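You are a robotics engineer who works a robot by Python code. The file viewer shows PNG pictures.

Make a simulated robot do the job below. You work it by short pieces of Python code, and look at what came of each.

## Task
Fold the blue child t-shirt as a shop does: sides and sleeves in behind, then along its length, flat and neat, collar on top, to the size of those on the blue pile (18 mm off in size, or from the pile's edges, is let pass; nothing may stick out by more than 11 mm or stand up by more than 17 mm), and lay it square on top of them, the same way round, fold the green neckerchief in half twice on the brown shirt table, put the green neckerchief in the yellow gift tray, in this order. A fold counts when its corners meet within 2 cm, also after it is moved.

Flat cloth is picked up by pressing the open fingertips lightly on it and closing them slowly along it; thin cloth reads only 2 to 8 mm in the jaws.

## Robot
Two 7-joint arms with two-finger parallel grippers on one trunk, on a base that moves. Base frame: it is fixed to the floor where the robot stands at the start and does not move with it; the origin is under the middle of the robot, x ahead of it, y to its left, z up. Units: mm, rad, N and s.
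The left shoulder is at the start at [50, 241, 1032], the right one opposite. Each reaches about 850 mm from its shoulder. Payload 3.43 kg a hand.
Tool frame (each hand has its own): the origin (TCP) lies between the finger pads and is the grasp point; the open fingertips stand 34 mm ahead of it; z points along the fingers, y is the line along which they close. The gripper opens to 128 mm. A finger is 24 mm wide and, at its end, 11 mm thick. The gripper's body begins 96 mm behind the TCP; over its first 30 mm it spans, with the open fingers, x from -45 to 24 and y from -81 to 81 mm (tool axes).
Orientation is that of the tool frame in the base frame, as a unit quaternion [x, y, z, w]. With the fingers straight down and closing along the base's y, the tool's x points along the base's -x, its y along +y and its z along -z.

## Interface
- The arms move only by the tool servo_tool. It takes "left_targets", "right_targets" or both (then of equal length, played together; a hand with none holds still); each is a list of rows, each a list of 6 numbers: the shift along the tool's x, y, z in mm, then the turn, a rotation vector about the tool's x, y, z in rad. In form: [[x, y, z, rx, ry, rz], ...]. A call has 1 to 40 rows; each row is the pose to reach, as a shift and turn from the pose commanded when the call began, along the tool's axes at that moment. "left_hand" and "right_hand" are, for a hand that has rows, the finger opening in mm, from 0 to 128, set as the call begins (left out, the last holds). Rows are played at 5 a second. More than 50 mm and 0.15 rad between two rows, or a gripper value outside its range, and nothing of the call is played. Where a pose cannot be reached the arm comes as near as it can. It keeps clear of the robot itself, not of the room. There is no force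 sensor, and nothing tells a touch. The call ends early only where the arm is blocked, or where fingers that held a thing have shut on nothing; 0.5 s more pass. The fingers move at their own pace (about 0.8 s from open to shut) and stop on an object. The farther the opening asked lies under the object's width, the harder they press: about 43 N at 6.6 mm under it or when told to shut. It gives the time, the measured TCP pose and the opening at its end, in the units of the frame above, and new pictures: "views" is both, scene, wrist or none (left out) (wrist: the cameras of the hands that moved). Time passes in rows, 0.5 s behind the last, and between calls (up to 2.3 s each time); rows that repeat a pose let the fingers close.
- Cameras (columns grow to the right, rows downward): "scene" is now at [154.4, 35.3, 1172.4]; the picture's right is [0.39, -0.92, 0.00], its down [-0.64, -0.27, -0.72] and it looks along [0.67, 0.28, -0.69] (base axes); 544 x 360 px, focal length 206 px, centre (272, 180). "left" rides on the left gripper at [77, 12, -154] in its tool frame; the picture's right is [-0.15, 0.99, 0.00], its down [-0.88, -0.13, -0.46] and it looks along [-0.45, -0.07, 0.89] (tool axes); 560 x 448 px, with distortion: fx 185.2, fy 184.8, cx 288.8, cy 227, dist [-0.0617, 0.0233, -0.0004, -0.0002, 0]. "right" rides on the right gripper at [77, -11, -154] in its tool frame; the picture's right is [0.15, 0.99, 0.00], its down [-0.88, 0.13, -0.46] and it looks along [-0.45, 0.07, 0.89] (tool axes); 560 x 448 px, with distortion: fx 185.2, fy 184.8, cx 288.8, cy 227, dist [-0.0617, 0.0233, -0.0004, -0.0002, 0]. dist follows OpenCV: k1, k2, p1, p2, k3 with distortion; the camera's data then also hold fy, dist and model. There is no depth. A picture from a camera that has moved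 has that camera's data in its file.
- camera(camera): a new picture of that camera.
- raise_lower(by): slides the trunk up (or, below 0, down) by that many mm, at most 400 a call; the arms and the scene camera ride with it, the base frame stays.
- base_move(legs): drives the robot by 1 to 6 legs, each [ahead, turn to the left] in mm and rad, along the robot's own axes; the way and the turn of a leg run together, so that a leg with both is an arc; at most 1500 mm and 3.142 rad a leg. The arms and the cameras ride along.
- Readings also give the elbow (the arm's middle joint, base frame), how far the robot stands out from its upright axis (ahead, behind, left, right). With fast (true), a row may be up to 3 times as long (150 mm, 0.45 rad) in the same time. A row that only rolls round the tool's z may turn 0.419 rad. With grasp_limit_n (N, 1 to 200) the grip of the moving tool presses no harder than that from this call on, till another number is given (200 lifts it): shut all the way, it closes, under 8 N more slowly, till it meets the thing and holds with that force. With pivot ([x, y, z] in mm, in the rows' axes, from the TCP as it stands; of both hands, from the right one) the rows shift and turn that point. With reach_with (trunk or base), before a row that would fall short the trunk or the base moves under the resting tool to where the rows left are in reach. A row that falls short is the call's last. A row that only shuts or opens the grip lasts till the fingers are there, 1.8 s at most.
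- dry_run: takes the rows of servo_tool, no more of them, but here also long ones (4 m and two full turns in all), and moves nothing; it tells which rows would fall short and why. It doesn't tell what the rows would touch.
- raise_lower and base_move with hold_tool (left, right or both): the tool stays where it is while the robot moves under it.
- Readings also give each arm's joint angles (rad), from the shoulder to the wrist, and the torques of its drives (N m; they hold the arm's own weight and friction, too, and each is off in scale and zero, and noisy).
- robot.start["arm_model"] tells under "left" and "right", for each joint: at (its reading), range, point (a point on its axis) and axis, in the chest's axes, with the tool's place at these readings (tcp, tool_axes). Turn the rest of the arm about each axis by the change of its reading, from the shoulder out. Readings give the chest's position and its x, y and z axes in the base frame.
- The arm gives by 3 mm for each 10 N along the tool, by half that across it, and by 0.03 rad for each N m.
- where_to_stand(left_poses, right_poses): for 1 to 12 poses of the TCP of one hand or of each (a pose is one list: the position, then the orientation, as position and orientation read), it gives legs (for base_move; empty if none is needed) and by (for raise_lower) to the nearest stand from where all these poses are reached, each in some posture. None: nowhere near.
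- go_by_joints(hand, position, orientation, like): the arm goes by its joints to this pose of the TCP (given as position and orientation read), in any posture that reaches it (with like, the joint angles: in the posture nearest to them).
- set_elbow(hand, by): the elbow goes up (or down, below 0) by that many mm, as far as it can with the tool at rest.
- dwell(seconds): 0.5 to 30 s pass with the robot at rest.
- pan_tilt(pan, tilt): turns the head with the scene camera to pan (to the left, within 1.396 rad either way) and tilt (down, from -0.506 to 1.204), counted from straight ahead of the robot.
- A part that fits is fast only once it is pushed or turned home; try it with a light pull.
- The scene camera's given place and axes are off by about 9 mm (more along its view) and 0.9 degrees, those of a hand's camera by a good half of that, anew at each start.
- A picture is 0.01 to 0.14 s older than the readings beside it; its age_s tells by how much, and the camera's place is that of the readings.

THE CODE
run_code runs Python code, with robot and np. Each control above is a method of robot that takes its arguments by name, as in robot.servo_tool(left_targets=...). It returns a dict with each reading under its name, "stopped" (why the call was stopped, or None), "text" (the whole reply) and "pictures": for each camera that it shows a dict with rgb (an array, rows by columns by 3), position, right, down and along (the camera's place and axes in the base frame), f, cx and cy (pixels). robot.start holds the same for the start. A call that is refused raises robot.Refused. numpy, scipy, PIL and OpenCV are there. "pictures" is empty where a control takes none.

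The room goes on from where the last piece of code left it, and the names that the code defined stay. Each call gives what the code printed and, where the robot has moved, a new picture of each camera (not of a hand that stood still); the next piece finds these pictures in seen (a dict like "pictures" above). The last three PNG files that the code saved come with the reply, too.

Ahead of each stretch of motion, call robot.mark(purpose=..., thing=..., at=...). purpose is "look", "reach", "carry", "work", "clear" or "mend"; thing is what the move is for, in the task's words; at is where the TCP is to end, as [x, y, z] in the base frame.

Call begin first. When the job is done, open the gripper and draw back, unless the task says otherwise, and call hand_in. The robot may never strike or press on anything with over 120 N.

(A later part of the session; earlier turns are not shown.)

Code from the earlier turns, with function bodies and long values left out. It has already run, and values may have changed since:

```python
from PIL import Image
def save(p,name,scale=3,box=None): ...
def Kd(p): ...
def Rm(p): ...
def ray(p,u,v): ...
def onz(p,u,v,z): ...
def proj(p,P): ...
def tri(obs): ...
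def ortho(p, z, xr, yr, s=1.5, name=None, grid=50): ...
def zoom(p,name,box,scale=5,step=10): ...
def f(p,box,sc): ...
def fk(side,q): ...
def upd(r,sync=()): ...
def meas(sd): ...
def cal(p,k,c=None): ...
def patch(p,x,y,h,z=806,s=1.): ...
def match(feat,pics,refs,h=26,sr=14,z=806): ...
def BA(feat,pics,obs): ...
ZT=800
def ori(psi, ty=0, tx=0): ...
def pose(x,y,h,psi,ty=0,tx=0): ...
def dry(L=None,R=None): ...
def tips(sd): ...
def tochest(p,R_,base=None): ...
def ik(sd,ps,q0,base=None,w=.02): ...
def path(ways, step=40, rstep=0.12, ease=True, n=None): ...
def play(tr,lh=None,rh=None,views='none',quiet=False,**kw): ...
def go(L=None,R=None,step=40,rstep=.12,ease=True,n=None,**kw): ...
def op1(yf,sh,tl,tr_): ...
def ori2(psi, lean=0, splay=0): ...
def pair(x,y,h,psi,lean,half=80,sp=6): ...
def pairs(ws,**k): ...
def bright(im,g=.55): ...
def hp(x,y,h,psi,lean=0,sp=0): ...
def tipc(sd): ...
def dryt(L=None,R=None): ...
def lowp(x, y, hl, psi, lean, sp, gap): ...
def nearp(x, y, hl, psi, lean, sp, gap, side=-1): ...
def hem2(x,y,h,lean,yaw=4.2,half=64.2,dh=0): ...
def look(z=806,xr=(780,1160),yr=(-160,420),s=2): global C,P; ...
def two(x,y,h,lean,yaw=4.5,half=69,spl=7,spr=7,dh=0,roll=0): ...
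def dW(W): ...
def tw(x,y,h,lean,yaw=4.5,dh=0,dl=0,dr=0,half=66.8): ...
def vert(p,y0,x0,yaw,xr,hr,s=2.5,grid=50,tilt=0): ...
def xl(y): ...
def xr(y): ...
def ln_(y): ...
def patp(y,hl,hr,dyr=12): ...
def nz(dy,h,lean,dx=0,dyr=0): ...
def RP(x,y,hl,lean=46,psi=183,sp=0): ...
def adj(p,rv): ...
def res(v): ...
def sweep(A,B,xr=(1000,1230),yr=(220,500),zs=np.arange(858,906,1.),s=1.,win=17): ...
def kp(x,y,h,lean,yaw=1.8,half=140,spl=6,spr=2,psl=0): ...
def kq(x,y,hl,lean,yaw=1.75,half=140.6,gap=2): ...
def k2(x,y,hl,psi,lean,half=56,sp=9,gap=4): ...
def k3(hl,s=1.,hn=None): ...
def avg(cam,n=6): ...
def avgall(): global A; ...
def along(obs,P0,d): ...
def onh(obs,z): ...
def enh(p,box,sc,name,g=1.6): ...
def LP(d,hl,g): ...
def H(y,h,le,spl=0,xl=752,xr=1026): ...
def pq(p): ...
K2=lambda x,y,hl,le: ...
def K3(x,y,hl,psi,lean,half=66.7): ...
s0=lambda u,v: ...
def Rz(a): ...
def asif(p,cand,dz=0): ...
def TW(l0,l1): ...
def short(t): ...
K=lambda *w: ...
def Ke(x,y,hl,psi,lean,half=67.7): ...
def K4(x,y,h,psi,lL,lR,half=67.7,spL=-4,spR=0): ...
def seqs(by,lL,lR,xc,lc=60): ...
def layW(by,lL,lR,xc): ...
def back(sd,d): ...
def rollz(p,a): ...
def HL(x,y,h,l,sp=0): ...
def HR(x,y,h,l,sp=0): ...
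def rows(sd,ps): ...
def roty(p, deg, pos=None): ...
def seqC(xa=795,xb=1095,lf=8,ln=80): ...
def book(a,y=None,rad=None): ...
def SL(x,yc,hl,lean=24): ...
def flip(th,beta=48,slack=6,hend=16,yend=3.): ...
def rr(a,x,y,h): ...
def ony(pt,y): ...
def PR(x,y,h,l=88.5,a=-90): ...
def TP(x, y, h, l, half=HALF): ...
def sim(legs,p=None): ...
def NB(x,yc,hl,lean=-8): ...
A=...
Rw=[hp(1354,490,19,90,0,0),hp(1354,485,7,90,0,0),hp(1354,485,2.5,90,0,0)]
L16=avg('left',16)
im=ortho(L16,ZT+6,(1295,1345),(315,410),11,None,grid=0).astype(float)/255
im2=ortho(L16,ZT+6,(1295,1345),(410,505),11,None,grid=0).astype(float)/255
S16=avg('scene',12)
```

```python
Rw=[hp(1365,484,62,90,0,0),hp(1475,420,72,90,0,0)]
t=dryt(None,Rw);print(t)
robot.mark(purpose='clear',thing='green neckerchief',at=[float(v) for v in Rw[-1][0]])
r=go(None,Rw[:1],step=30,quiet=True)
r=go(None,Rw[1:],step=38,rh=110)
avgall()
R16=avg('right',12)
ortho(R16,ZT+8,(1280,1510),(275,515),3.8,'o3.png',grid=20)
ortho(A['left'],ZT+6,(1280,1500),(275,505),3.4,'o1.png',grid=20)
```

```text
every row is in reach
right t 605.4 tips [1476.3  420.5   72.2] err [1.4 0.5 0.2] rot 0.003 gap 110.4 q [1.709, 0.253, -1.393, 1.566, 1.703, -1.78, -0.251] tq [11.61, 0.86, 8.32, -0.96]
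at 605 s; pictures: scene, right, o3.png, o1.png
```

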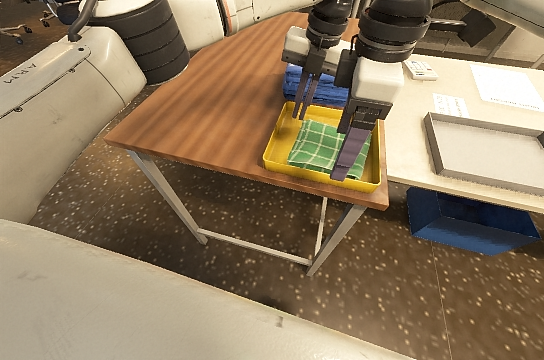

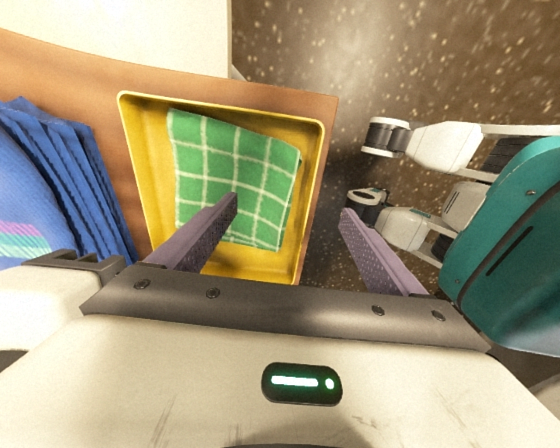

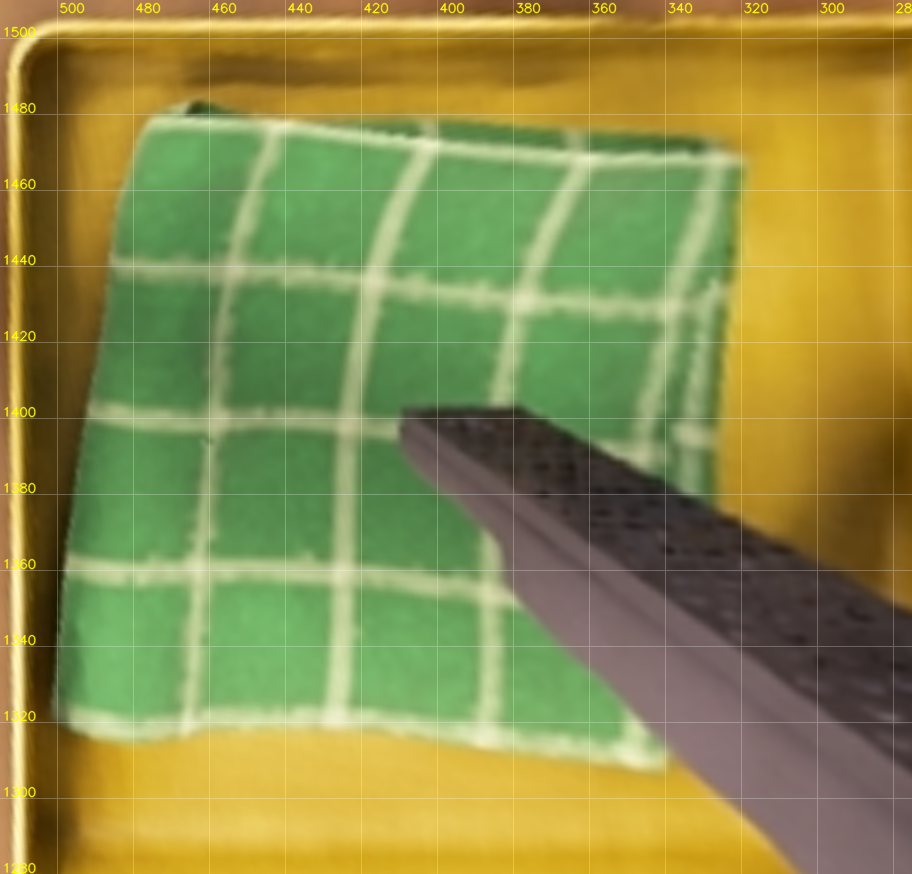

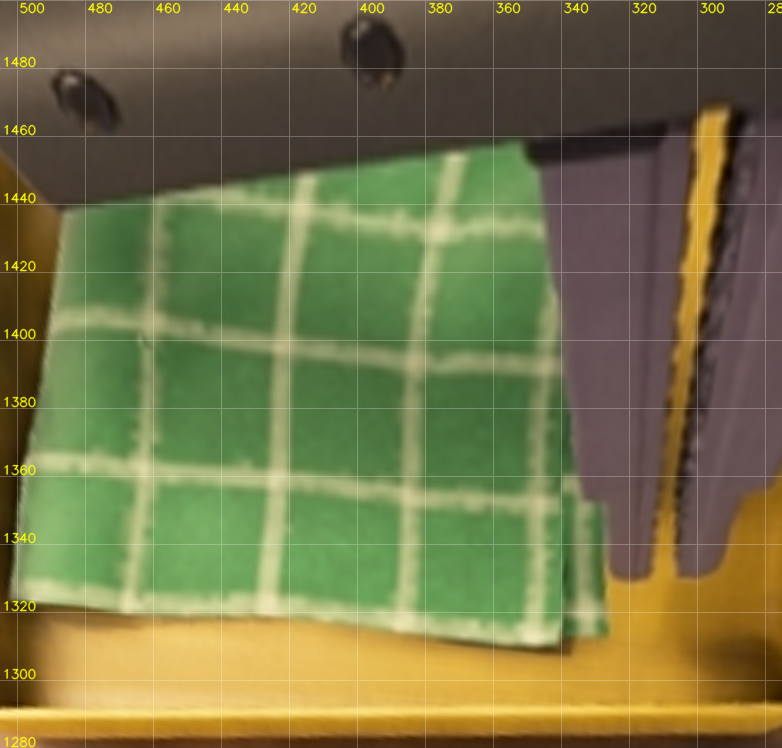

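```python
robot.mark(purpose='mend',thing='green neckerchief',at=[float(v) for v in NB(1328,345,4.6)[0]])
r=go([NB(1328,334,13),NB(1328,334.5,4.6)],step=8)
avgall()
enh(A['left'],(250,160,370,260),8,'l.png',1.0)
```

```text
left t 606.5 tips [1328.2  321.6    7.8] err [ 0.1 -0.2  1.5] rot 0.007 gap 5.1 q [1.627, 0.058, -1.511, 0.833, 1.473, -1.758, -2.356] tq [20.23, -0.96, 2.76, -0.59]
at 607 s; pictures: scene, left, l.png
```

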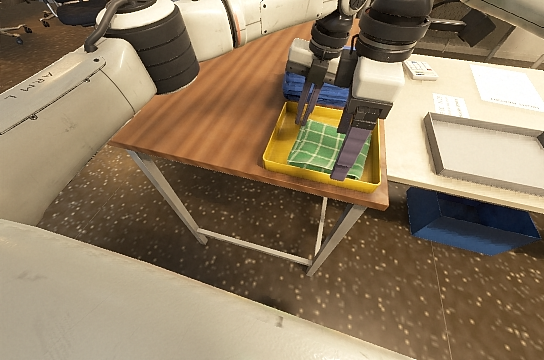

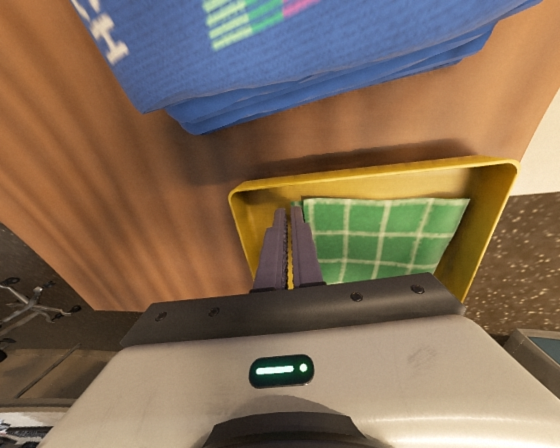

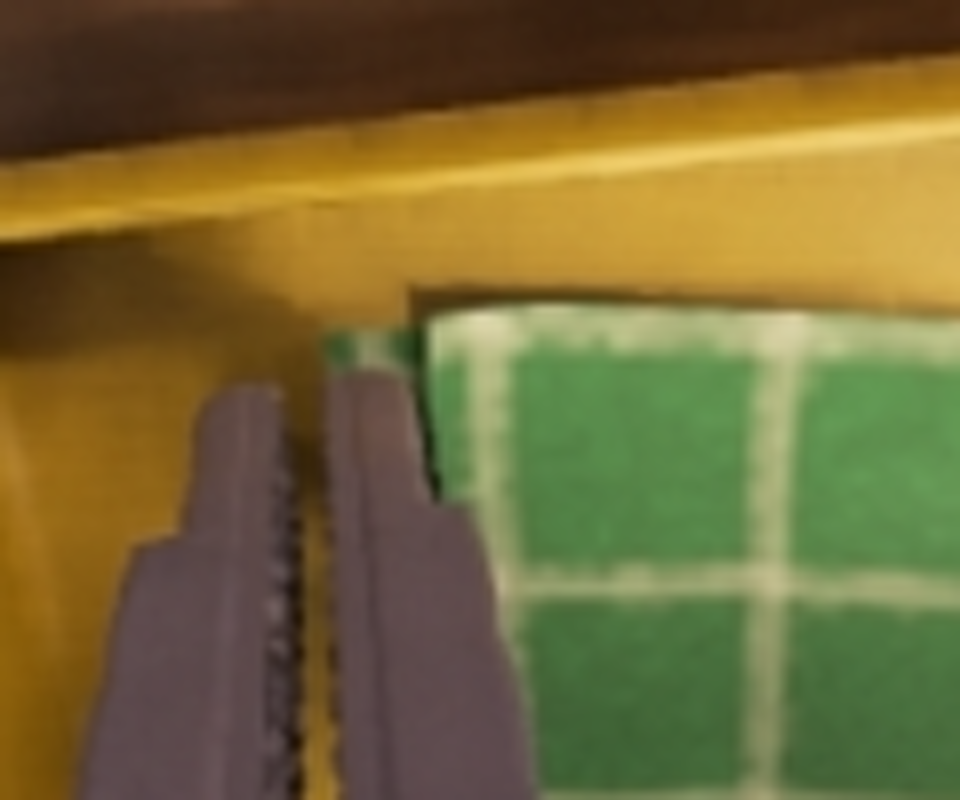

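```python
r=go([NB(1328,346.5,4.8)],step=3.5)
avgall()
enh(A['left'],(250,160,370,260),8,'l.png',1.0)
ortho(A['left'],ZT+6,(1280,1500),(275,515),3.4,'o1.png',grid=20)
ortho(A['right'],ZT+8,(1280,1510),(275,515),3.4,'o3.png',grid=20)
```

```text
left t 607.9 tips [1328.1  333.5    7.8] err [ 0.  -0.3  1.3] rot 0.007 gap 5.1 q [1.627, 0.017, -1.508, 0.789, 1.468, -1.758, -2.358] tq [21.21, -1.26, 2.88, -0.27]
at 608 s; pictures: scene, left, l.png, o1.png, o3.png
```

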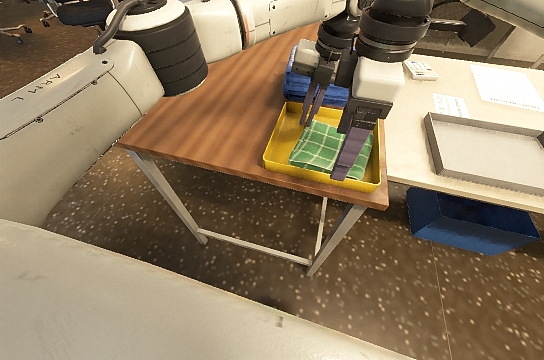

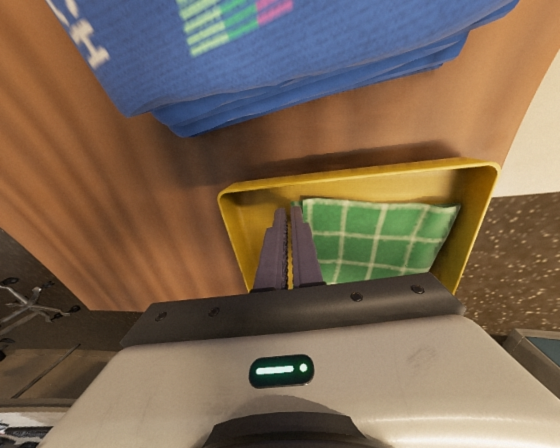

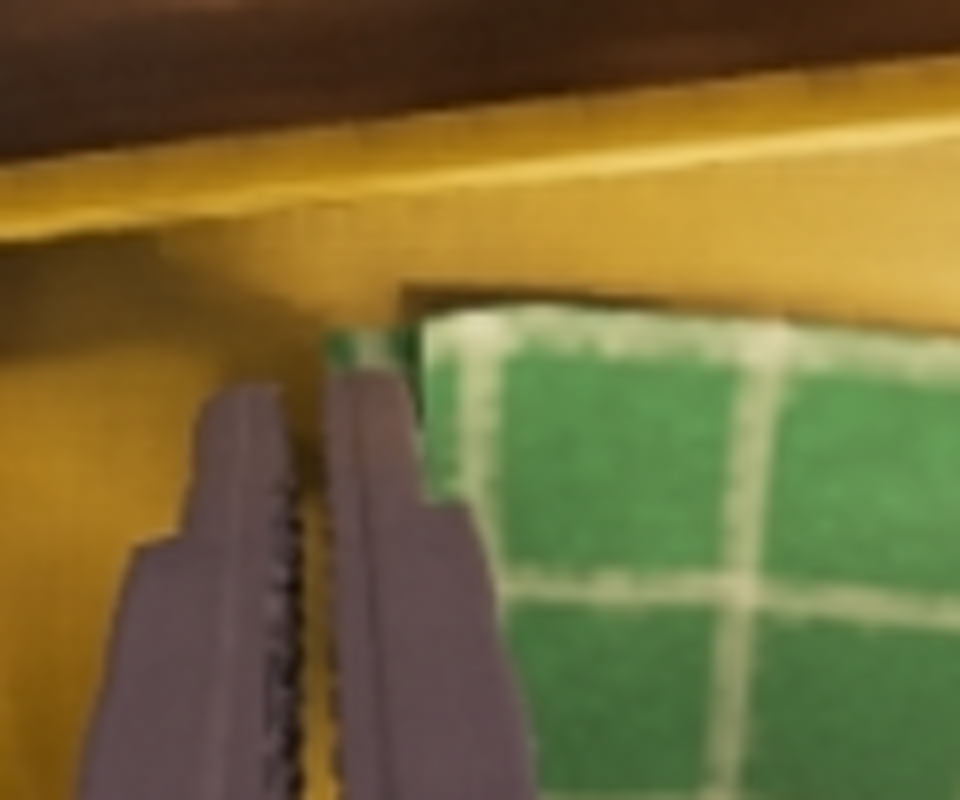

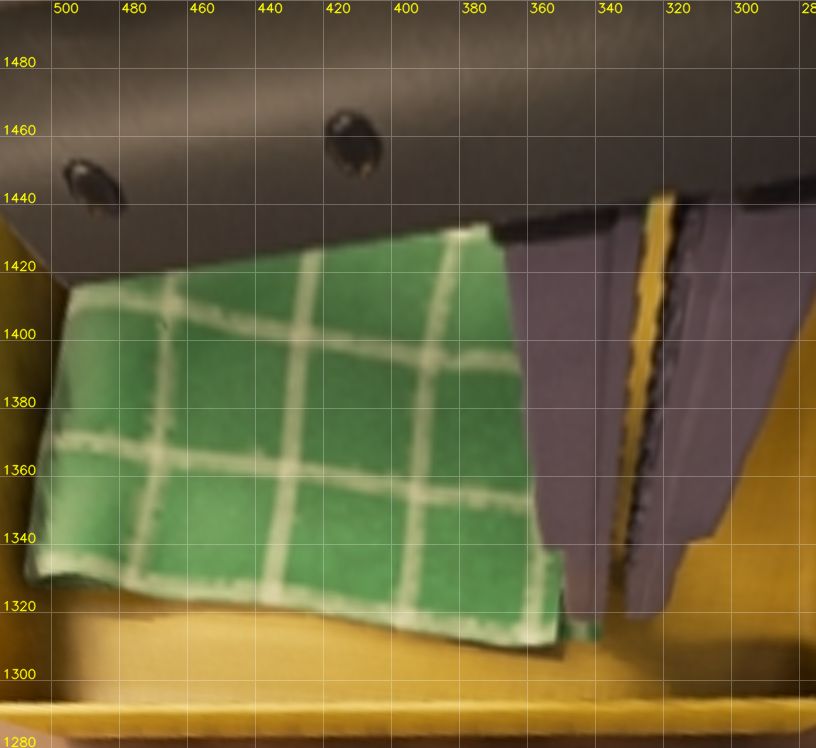

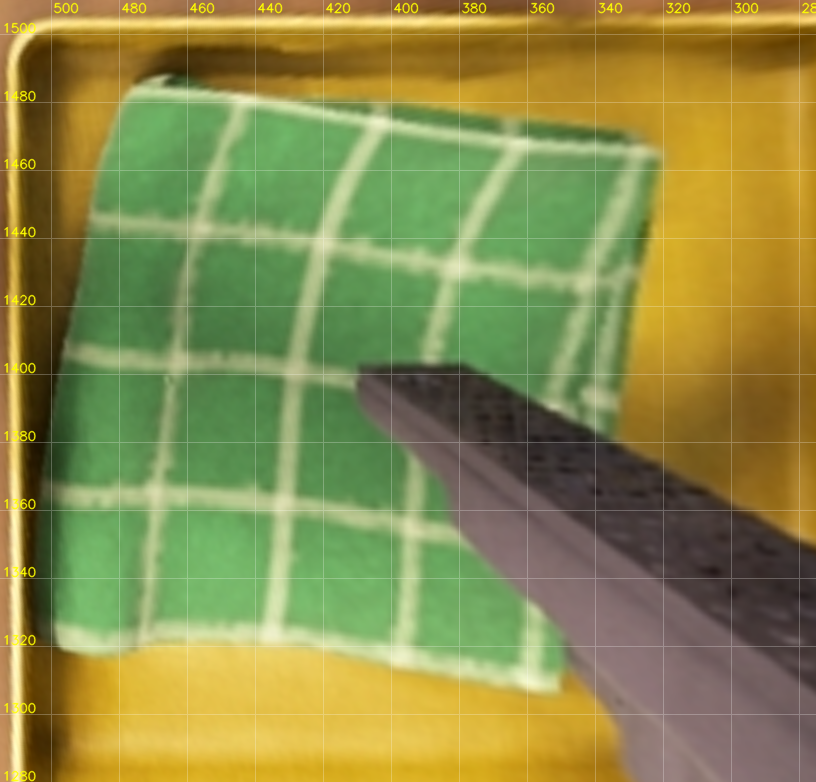

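```python
robot.mark(purpose='clear',thing='green neckerchief',at=[float(v) for v in NB(1332,332,26)[0]])
r=go([NB(1328,346,9),NB(1332,332,26)],step=8)
avgall()
enh(A['left'],(250,160,370,260),8,'l.png',1.0)
ortho(A['left'],ZT+6,(1280,1500),(275,515),3.4,'o1.png',grid=20)
ortho(A['right'],ZT+8,(1280,1510),(275,515),3.4,'o3.png',grid=20)
```

```text
left t 609.2 tips [1332.   319.4   28. ] err [-0.1  0.1  0.3] rot 0.007 gap 5.1 q [1.655, 0.072, -1.487, 0.857, 1.478, -1.796, -2.346] tq [22.95, -0.82, 3.39, -0.31]
at 609 s; pictures: scene, left, l.png, o1.png, o3.png
```

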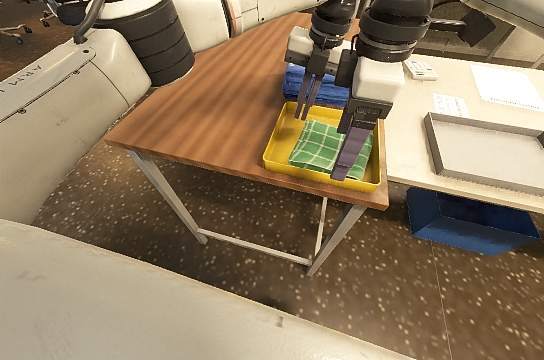

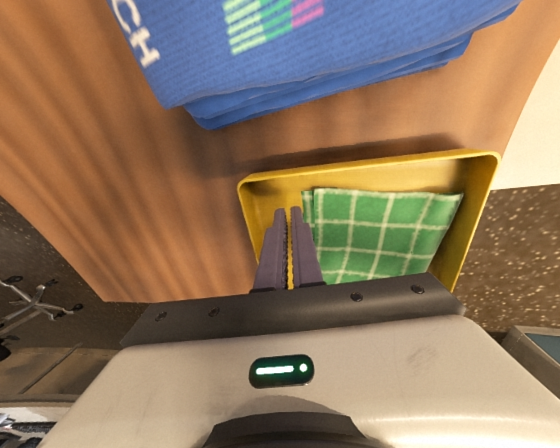

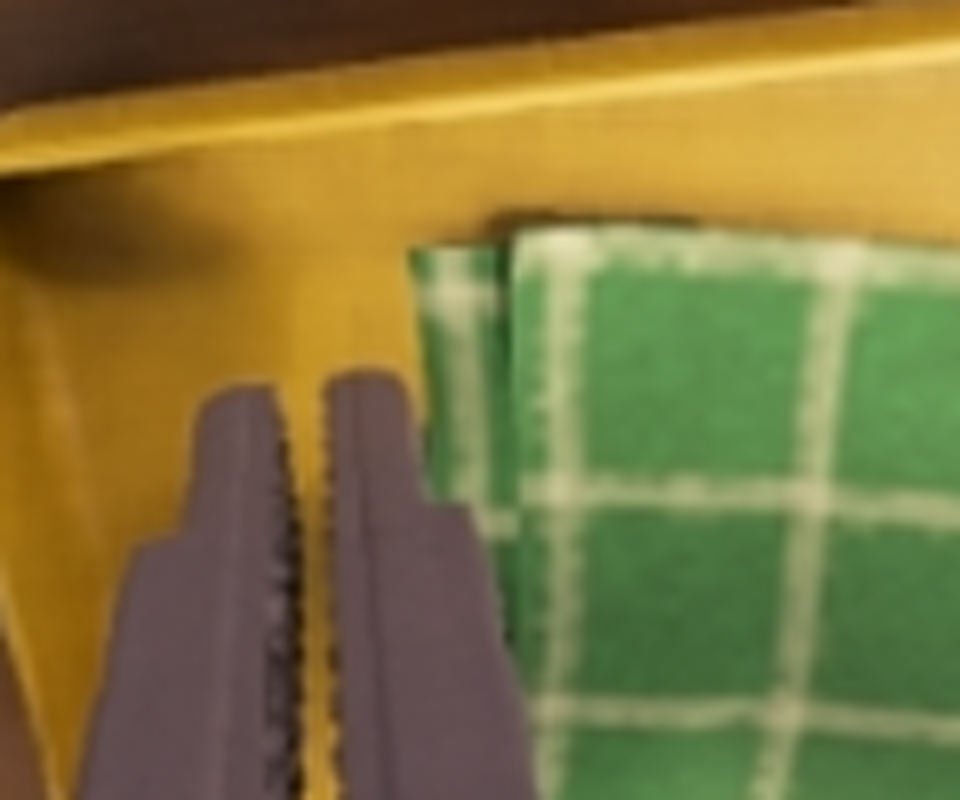

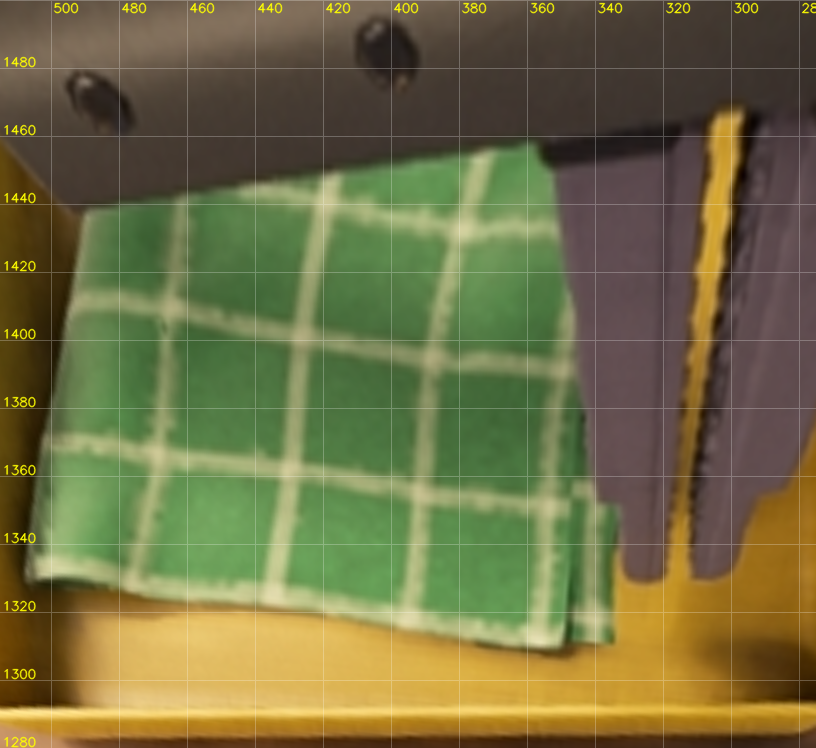

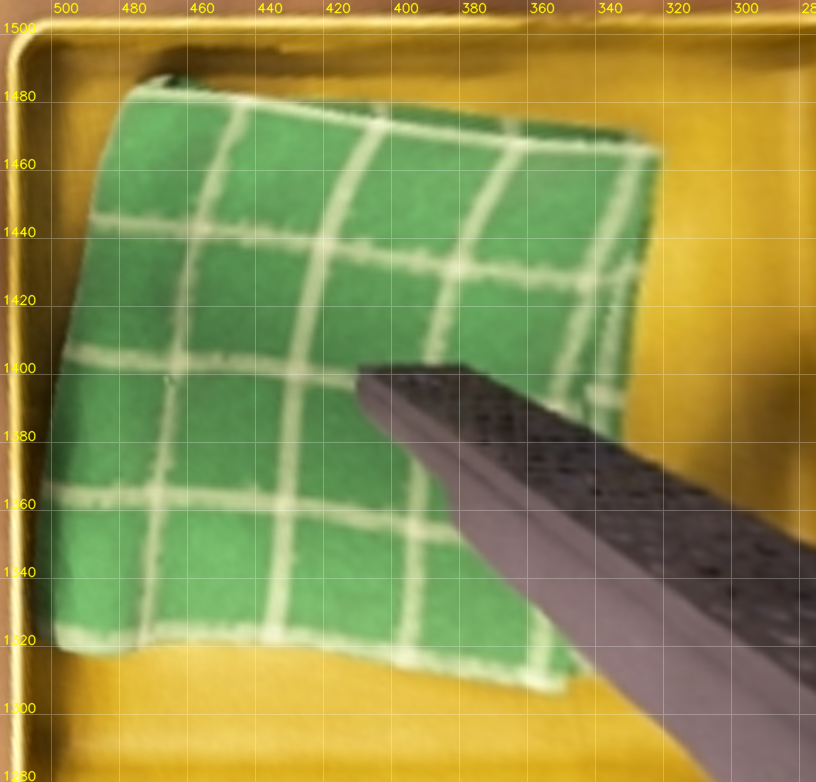

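```python
Lw=[hp(1345,305,75,180,-6,0),hp(1480,225,170,180,0,0)]
Rw=[hp(1505,440,115,90,0,0),hp(1570,520,170,90,-8,0)]
t=dryt(Lw,Rw);print(t)
```

```text
every row is in reach
at 609 s; pictures: scene
```

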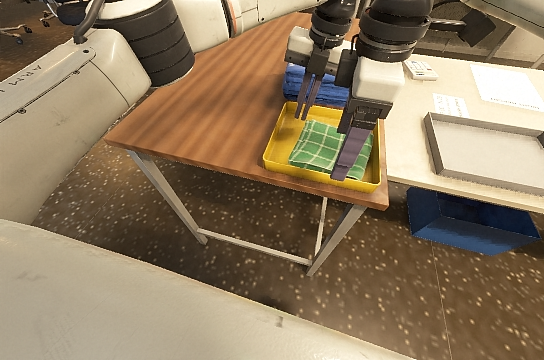

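```python
robot.mark(purpose='clear',thing='green neckerchief',at=[float(v) for v in Lw[-1][0]])
r=go(Lw[:1],Rw[:1],step=30,quiet=True)
Lmid=avg('left',6)
r=go(Lw[1:],Rw[1:],step=40,lh=110)
avgall()
ortho(Lmid,ZT+6,(1280,1510),(275,515),3.4,'o1.png',grid=20)
enh(A['scene'],(240,10,420,220),5,'s.png',0.9)
ortho(A['left'],ZT+6,(1260,1520),(255,530),3.2,'o3.png',grid=20)
```

```text
left t 612.1 tips [1480.1  225.2  170.5] err [0.2 0.1 0.5] rot 0.003 gap 110.4 q [2.058, 0.668, -1.548, 1.665, 1.993, -1.845, -2.065] tq [15.93, -2.09, 3.78, -1.95]
right t 612.1 tips [1571.4  520.   169.7] err [ 1.4  0.  -0.3] rot 0.002 gap 110.4 q [2.075, 0.637, -1.381, 2.046, 2.028, -1.782, -0.103] tq [8.21, -0.67, 5.94, -3.33]
at 612 s; pictures: scene, right, left, o1.png, s.png, o3.png
```

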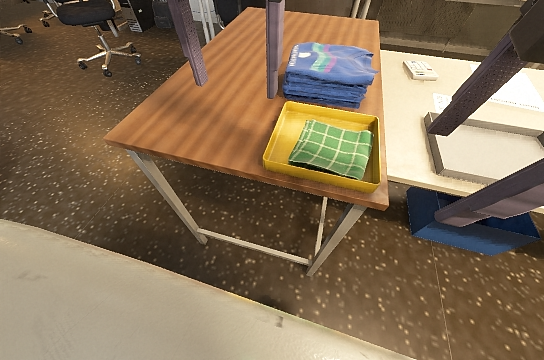

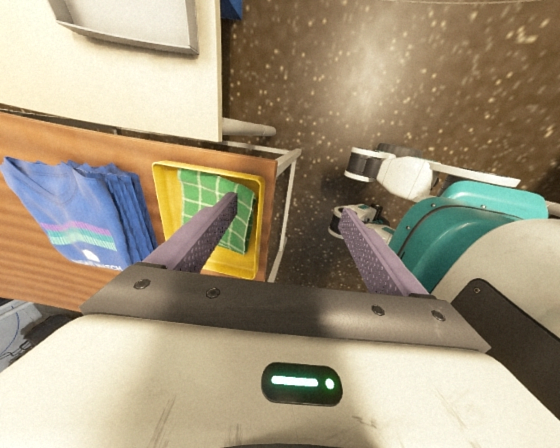

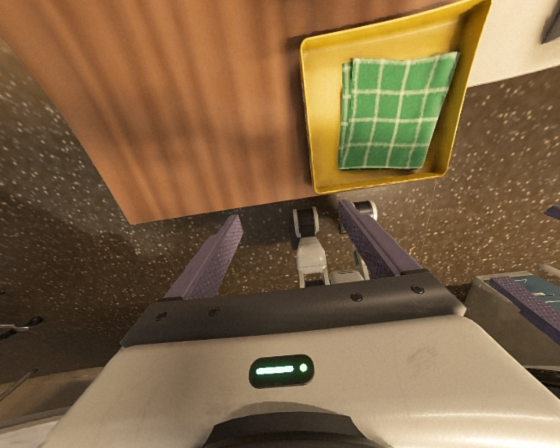

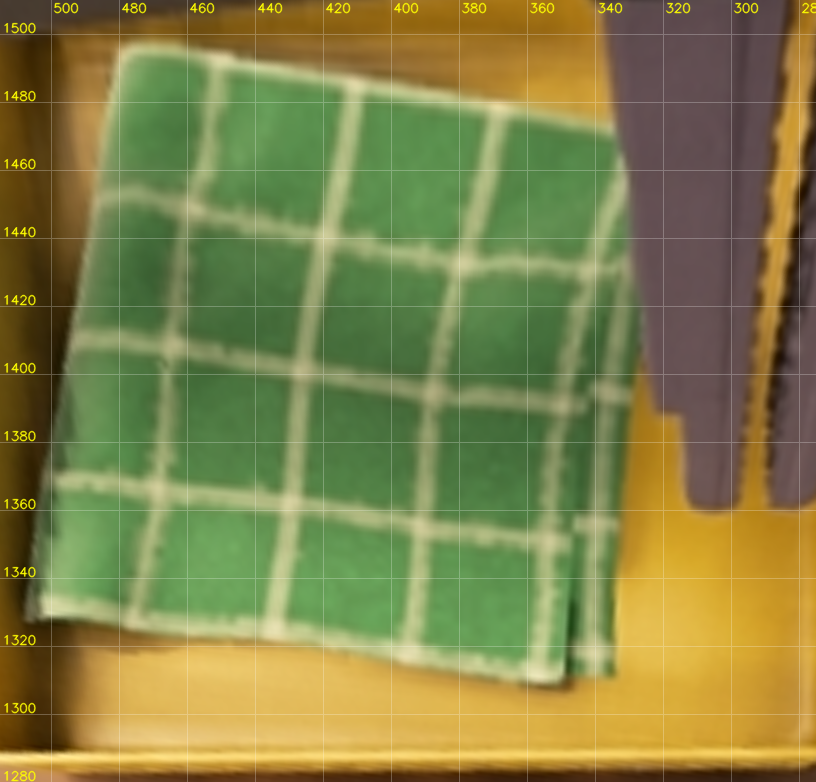

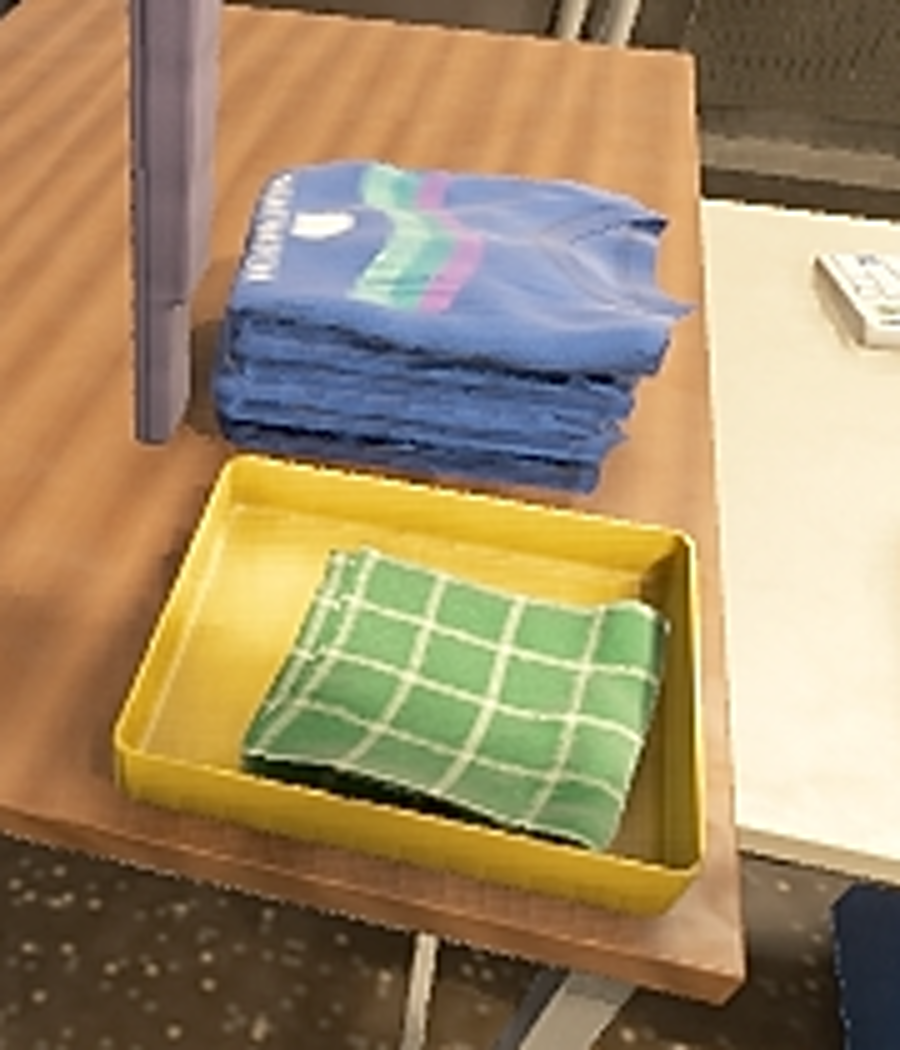

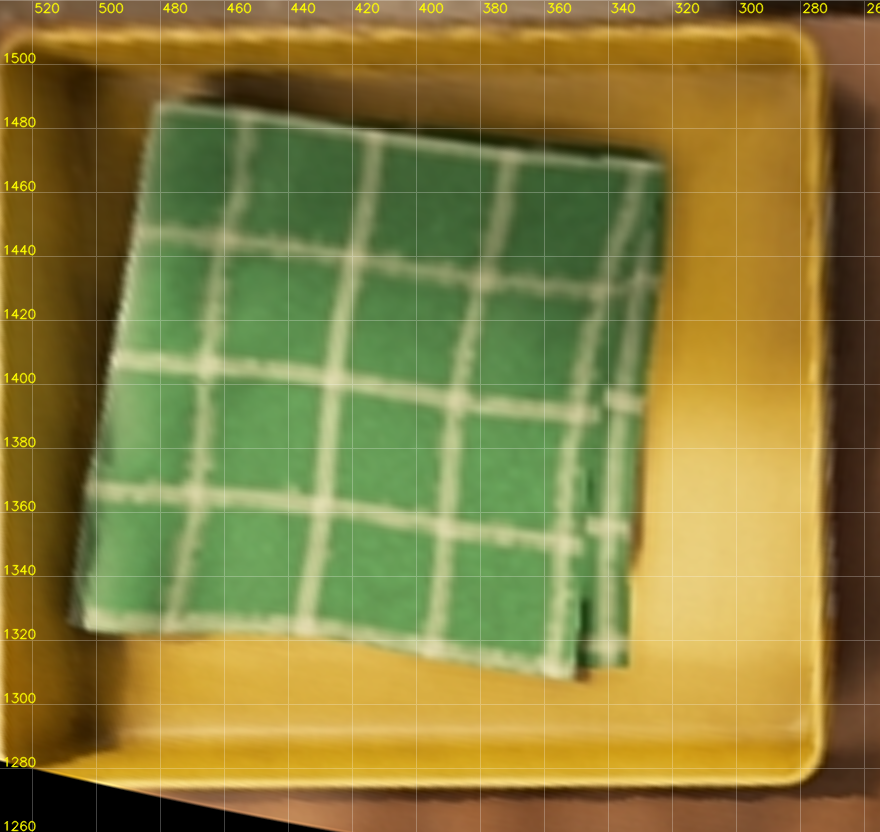

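```python
S16=avg('scene',12);R16=avg('right',12)
enh(S16,(275,35,385,115),10,'s.png',0.9)
enh(R16,(0,145,165,280),7,'r.png',1.0)
a=ortho(S16,ZT+75,(980,1280),(190,520),2.4,None,grid=20);b=ortho(R16,ZT+75,(980,1280),(190,520),2.4,None,grid=20)
Image.fromarray(np.hstack([a,b])).save('o.png')
```

```text
at 612 s; pictures: s.png, r.png, o.png
```

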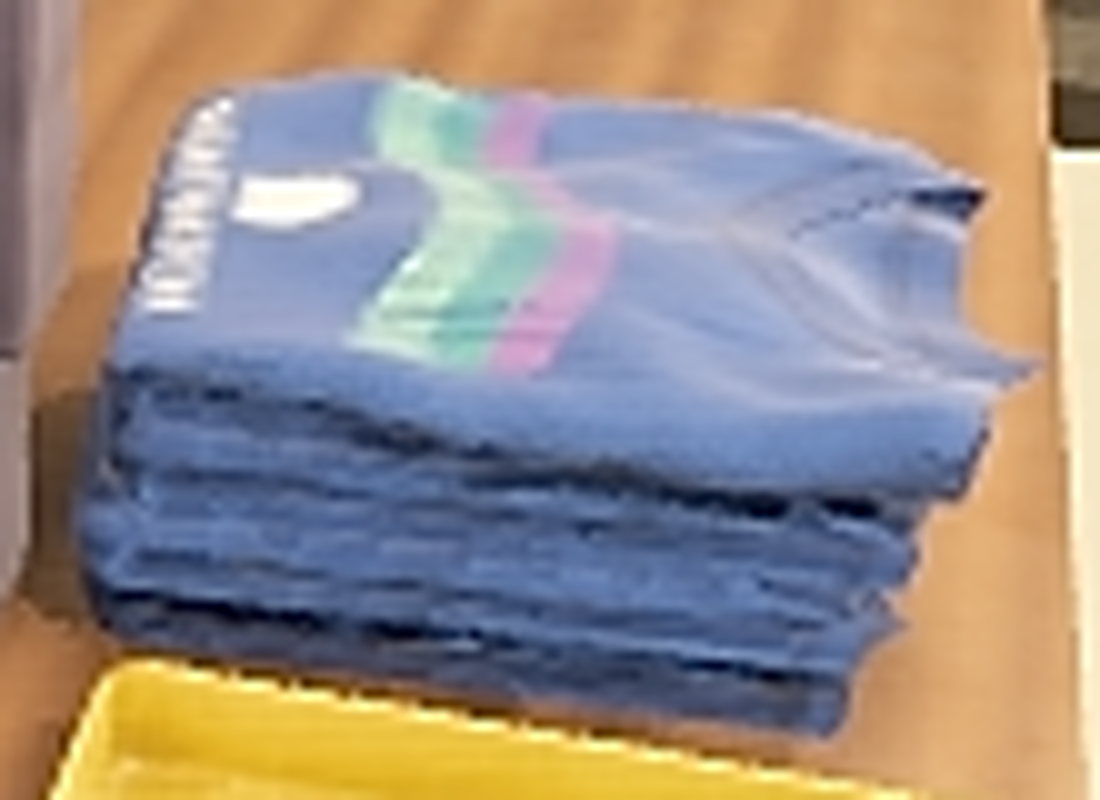

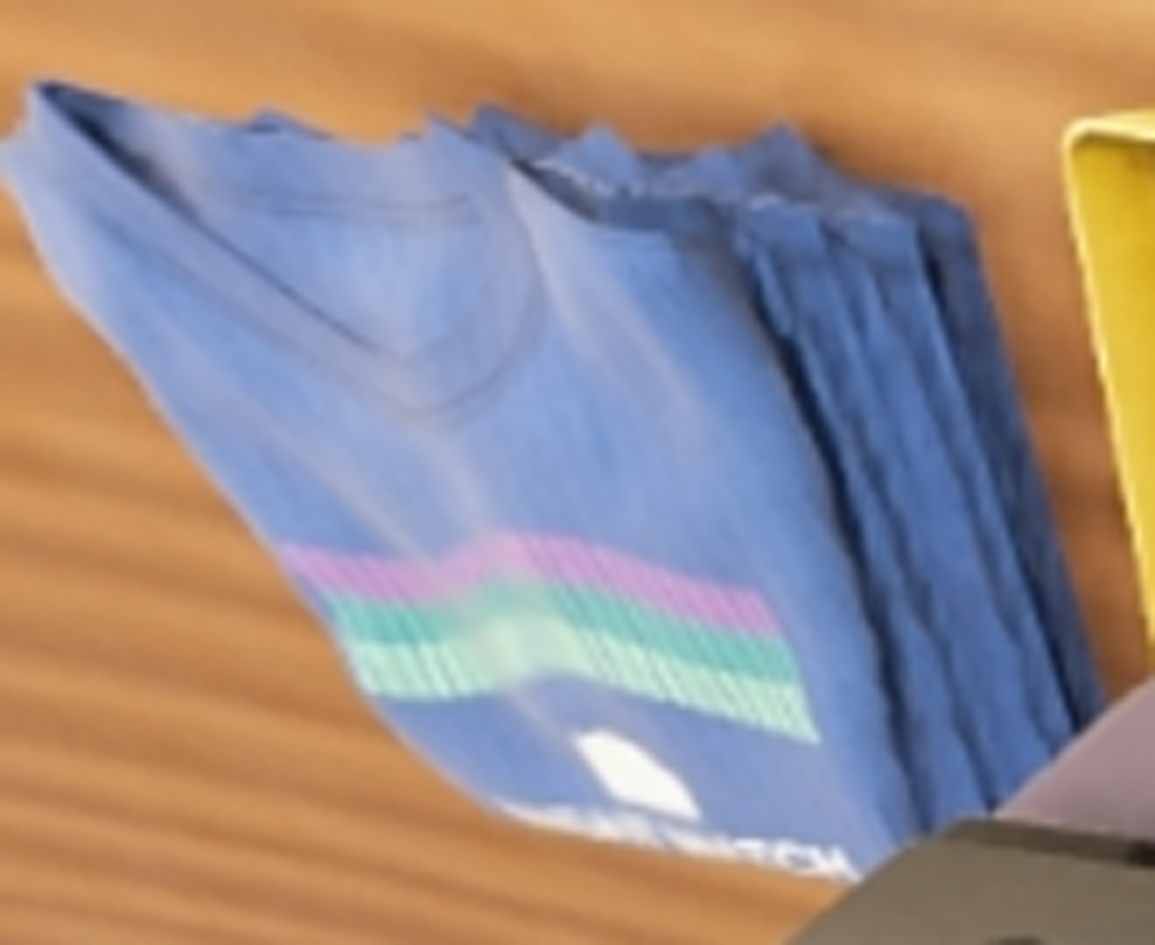

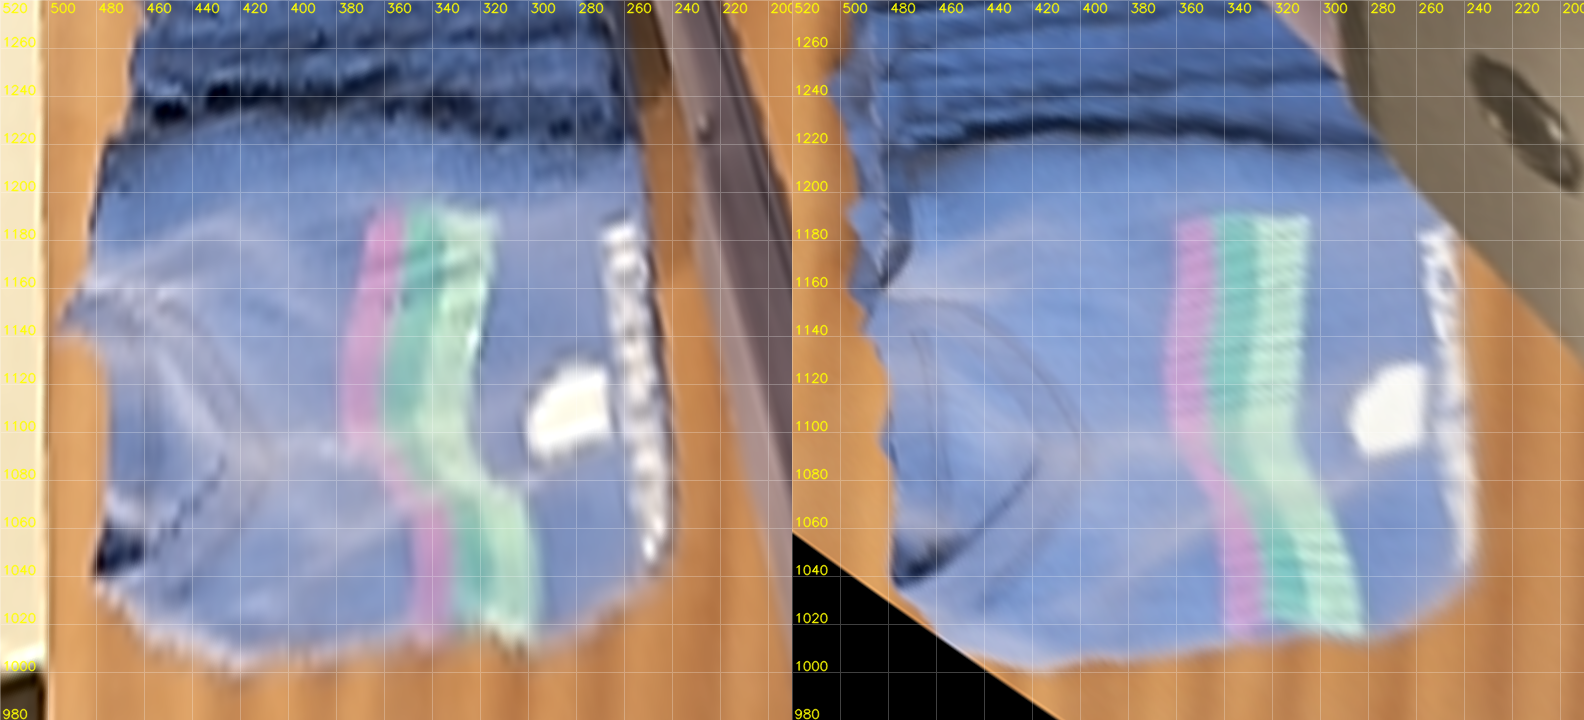

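Request:
hand_in()

```text
Handed in.
```

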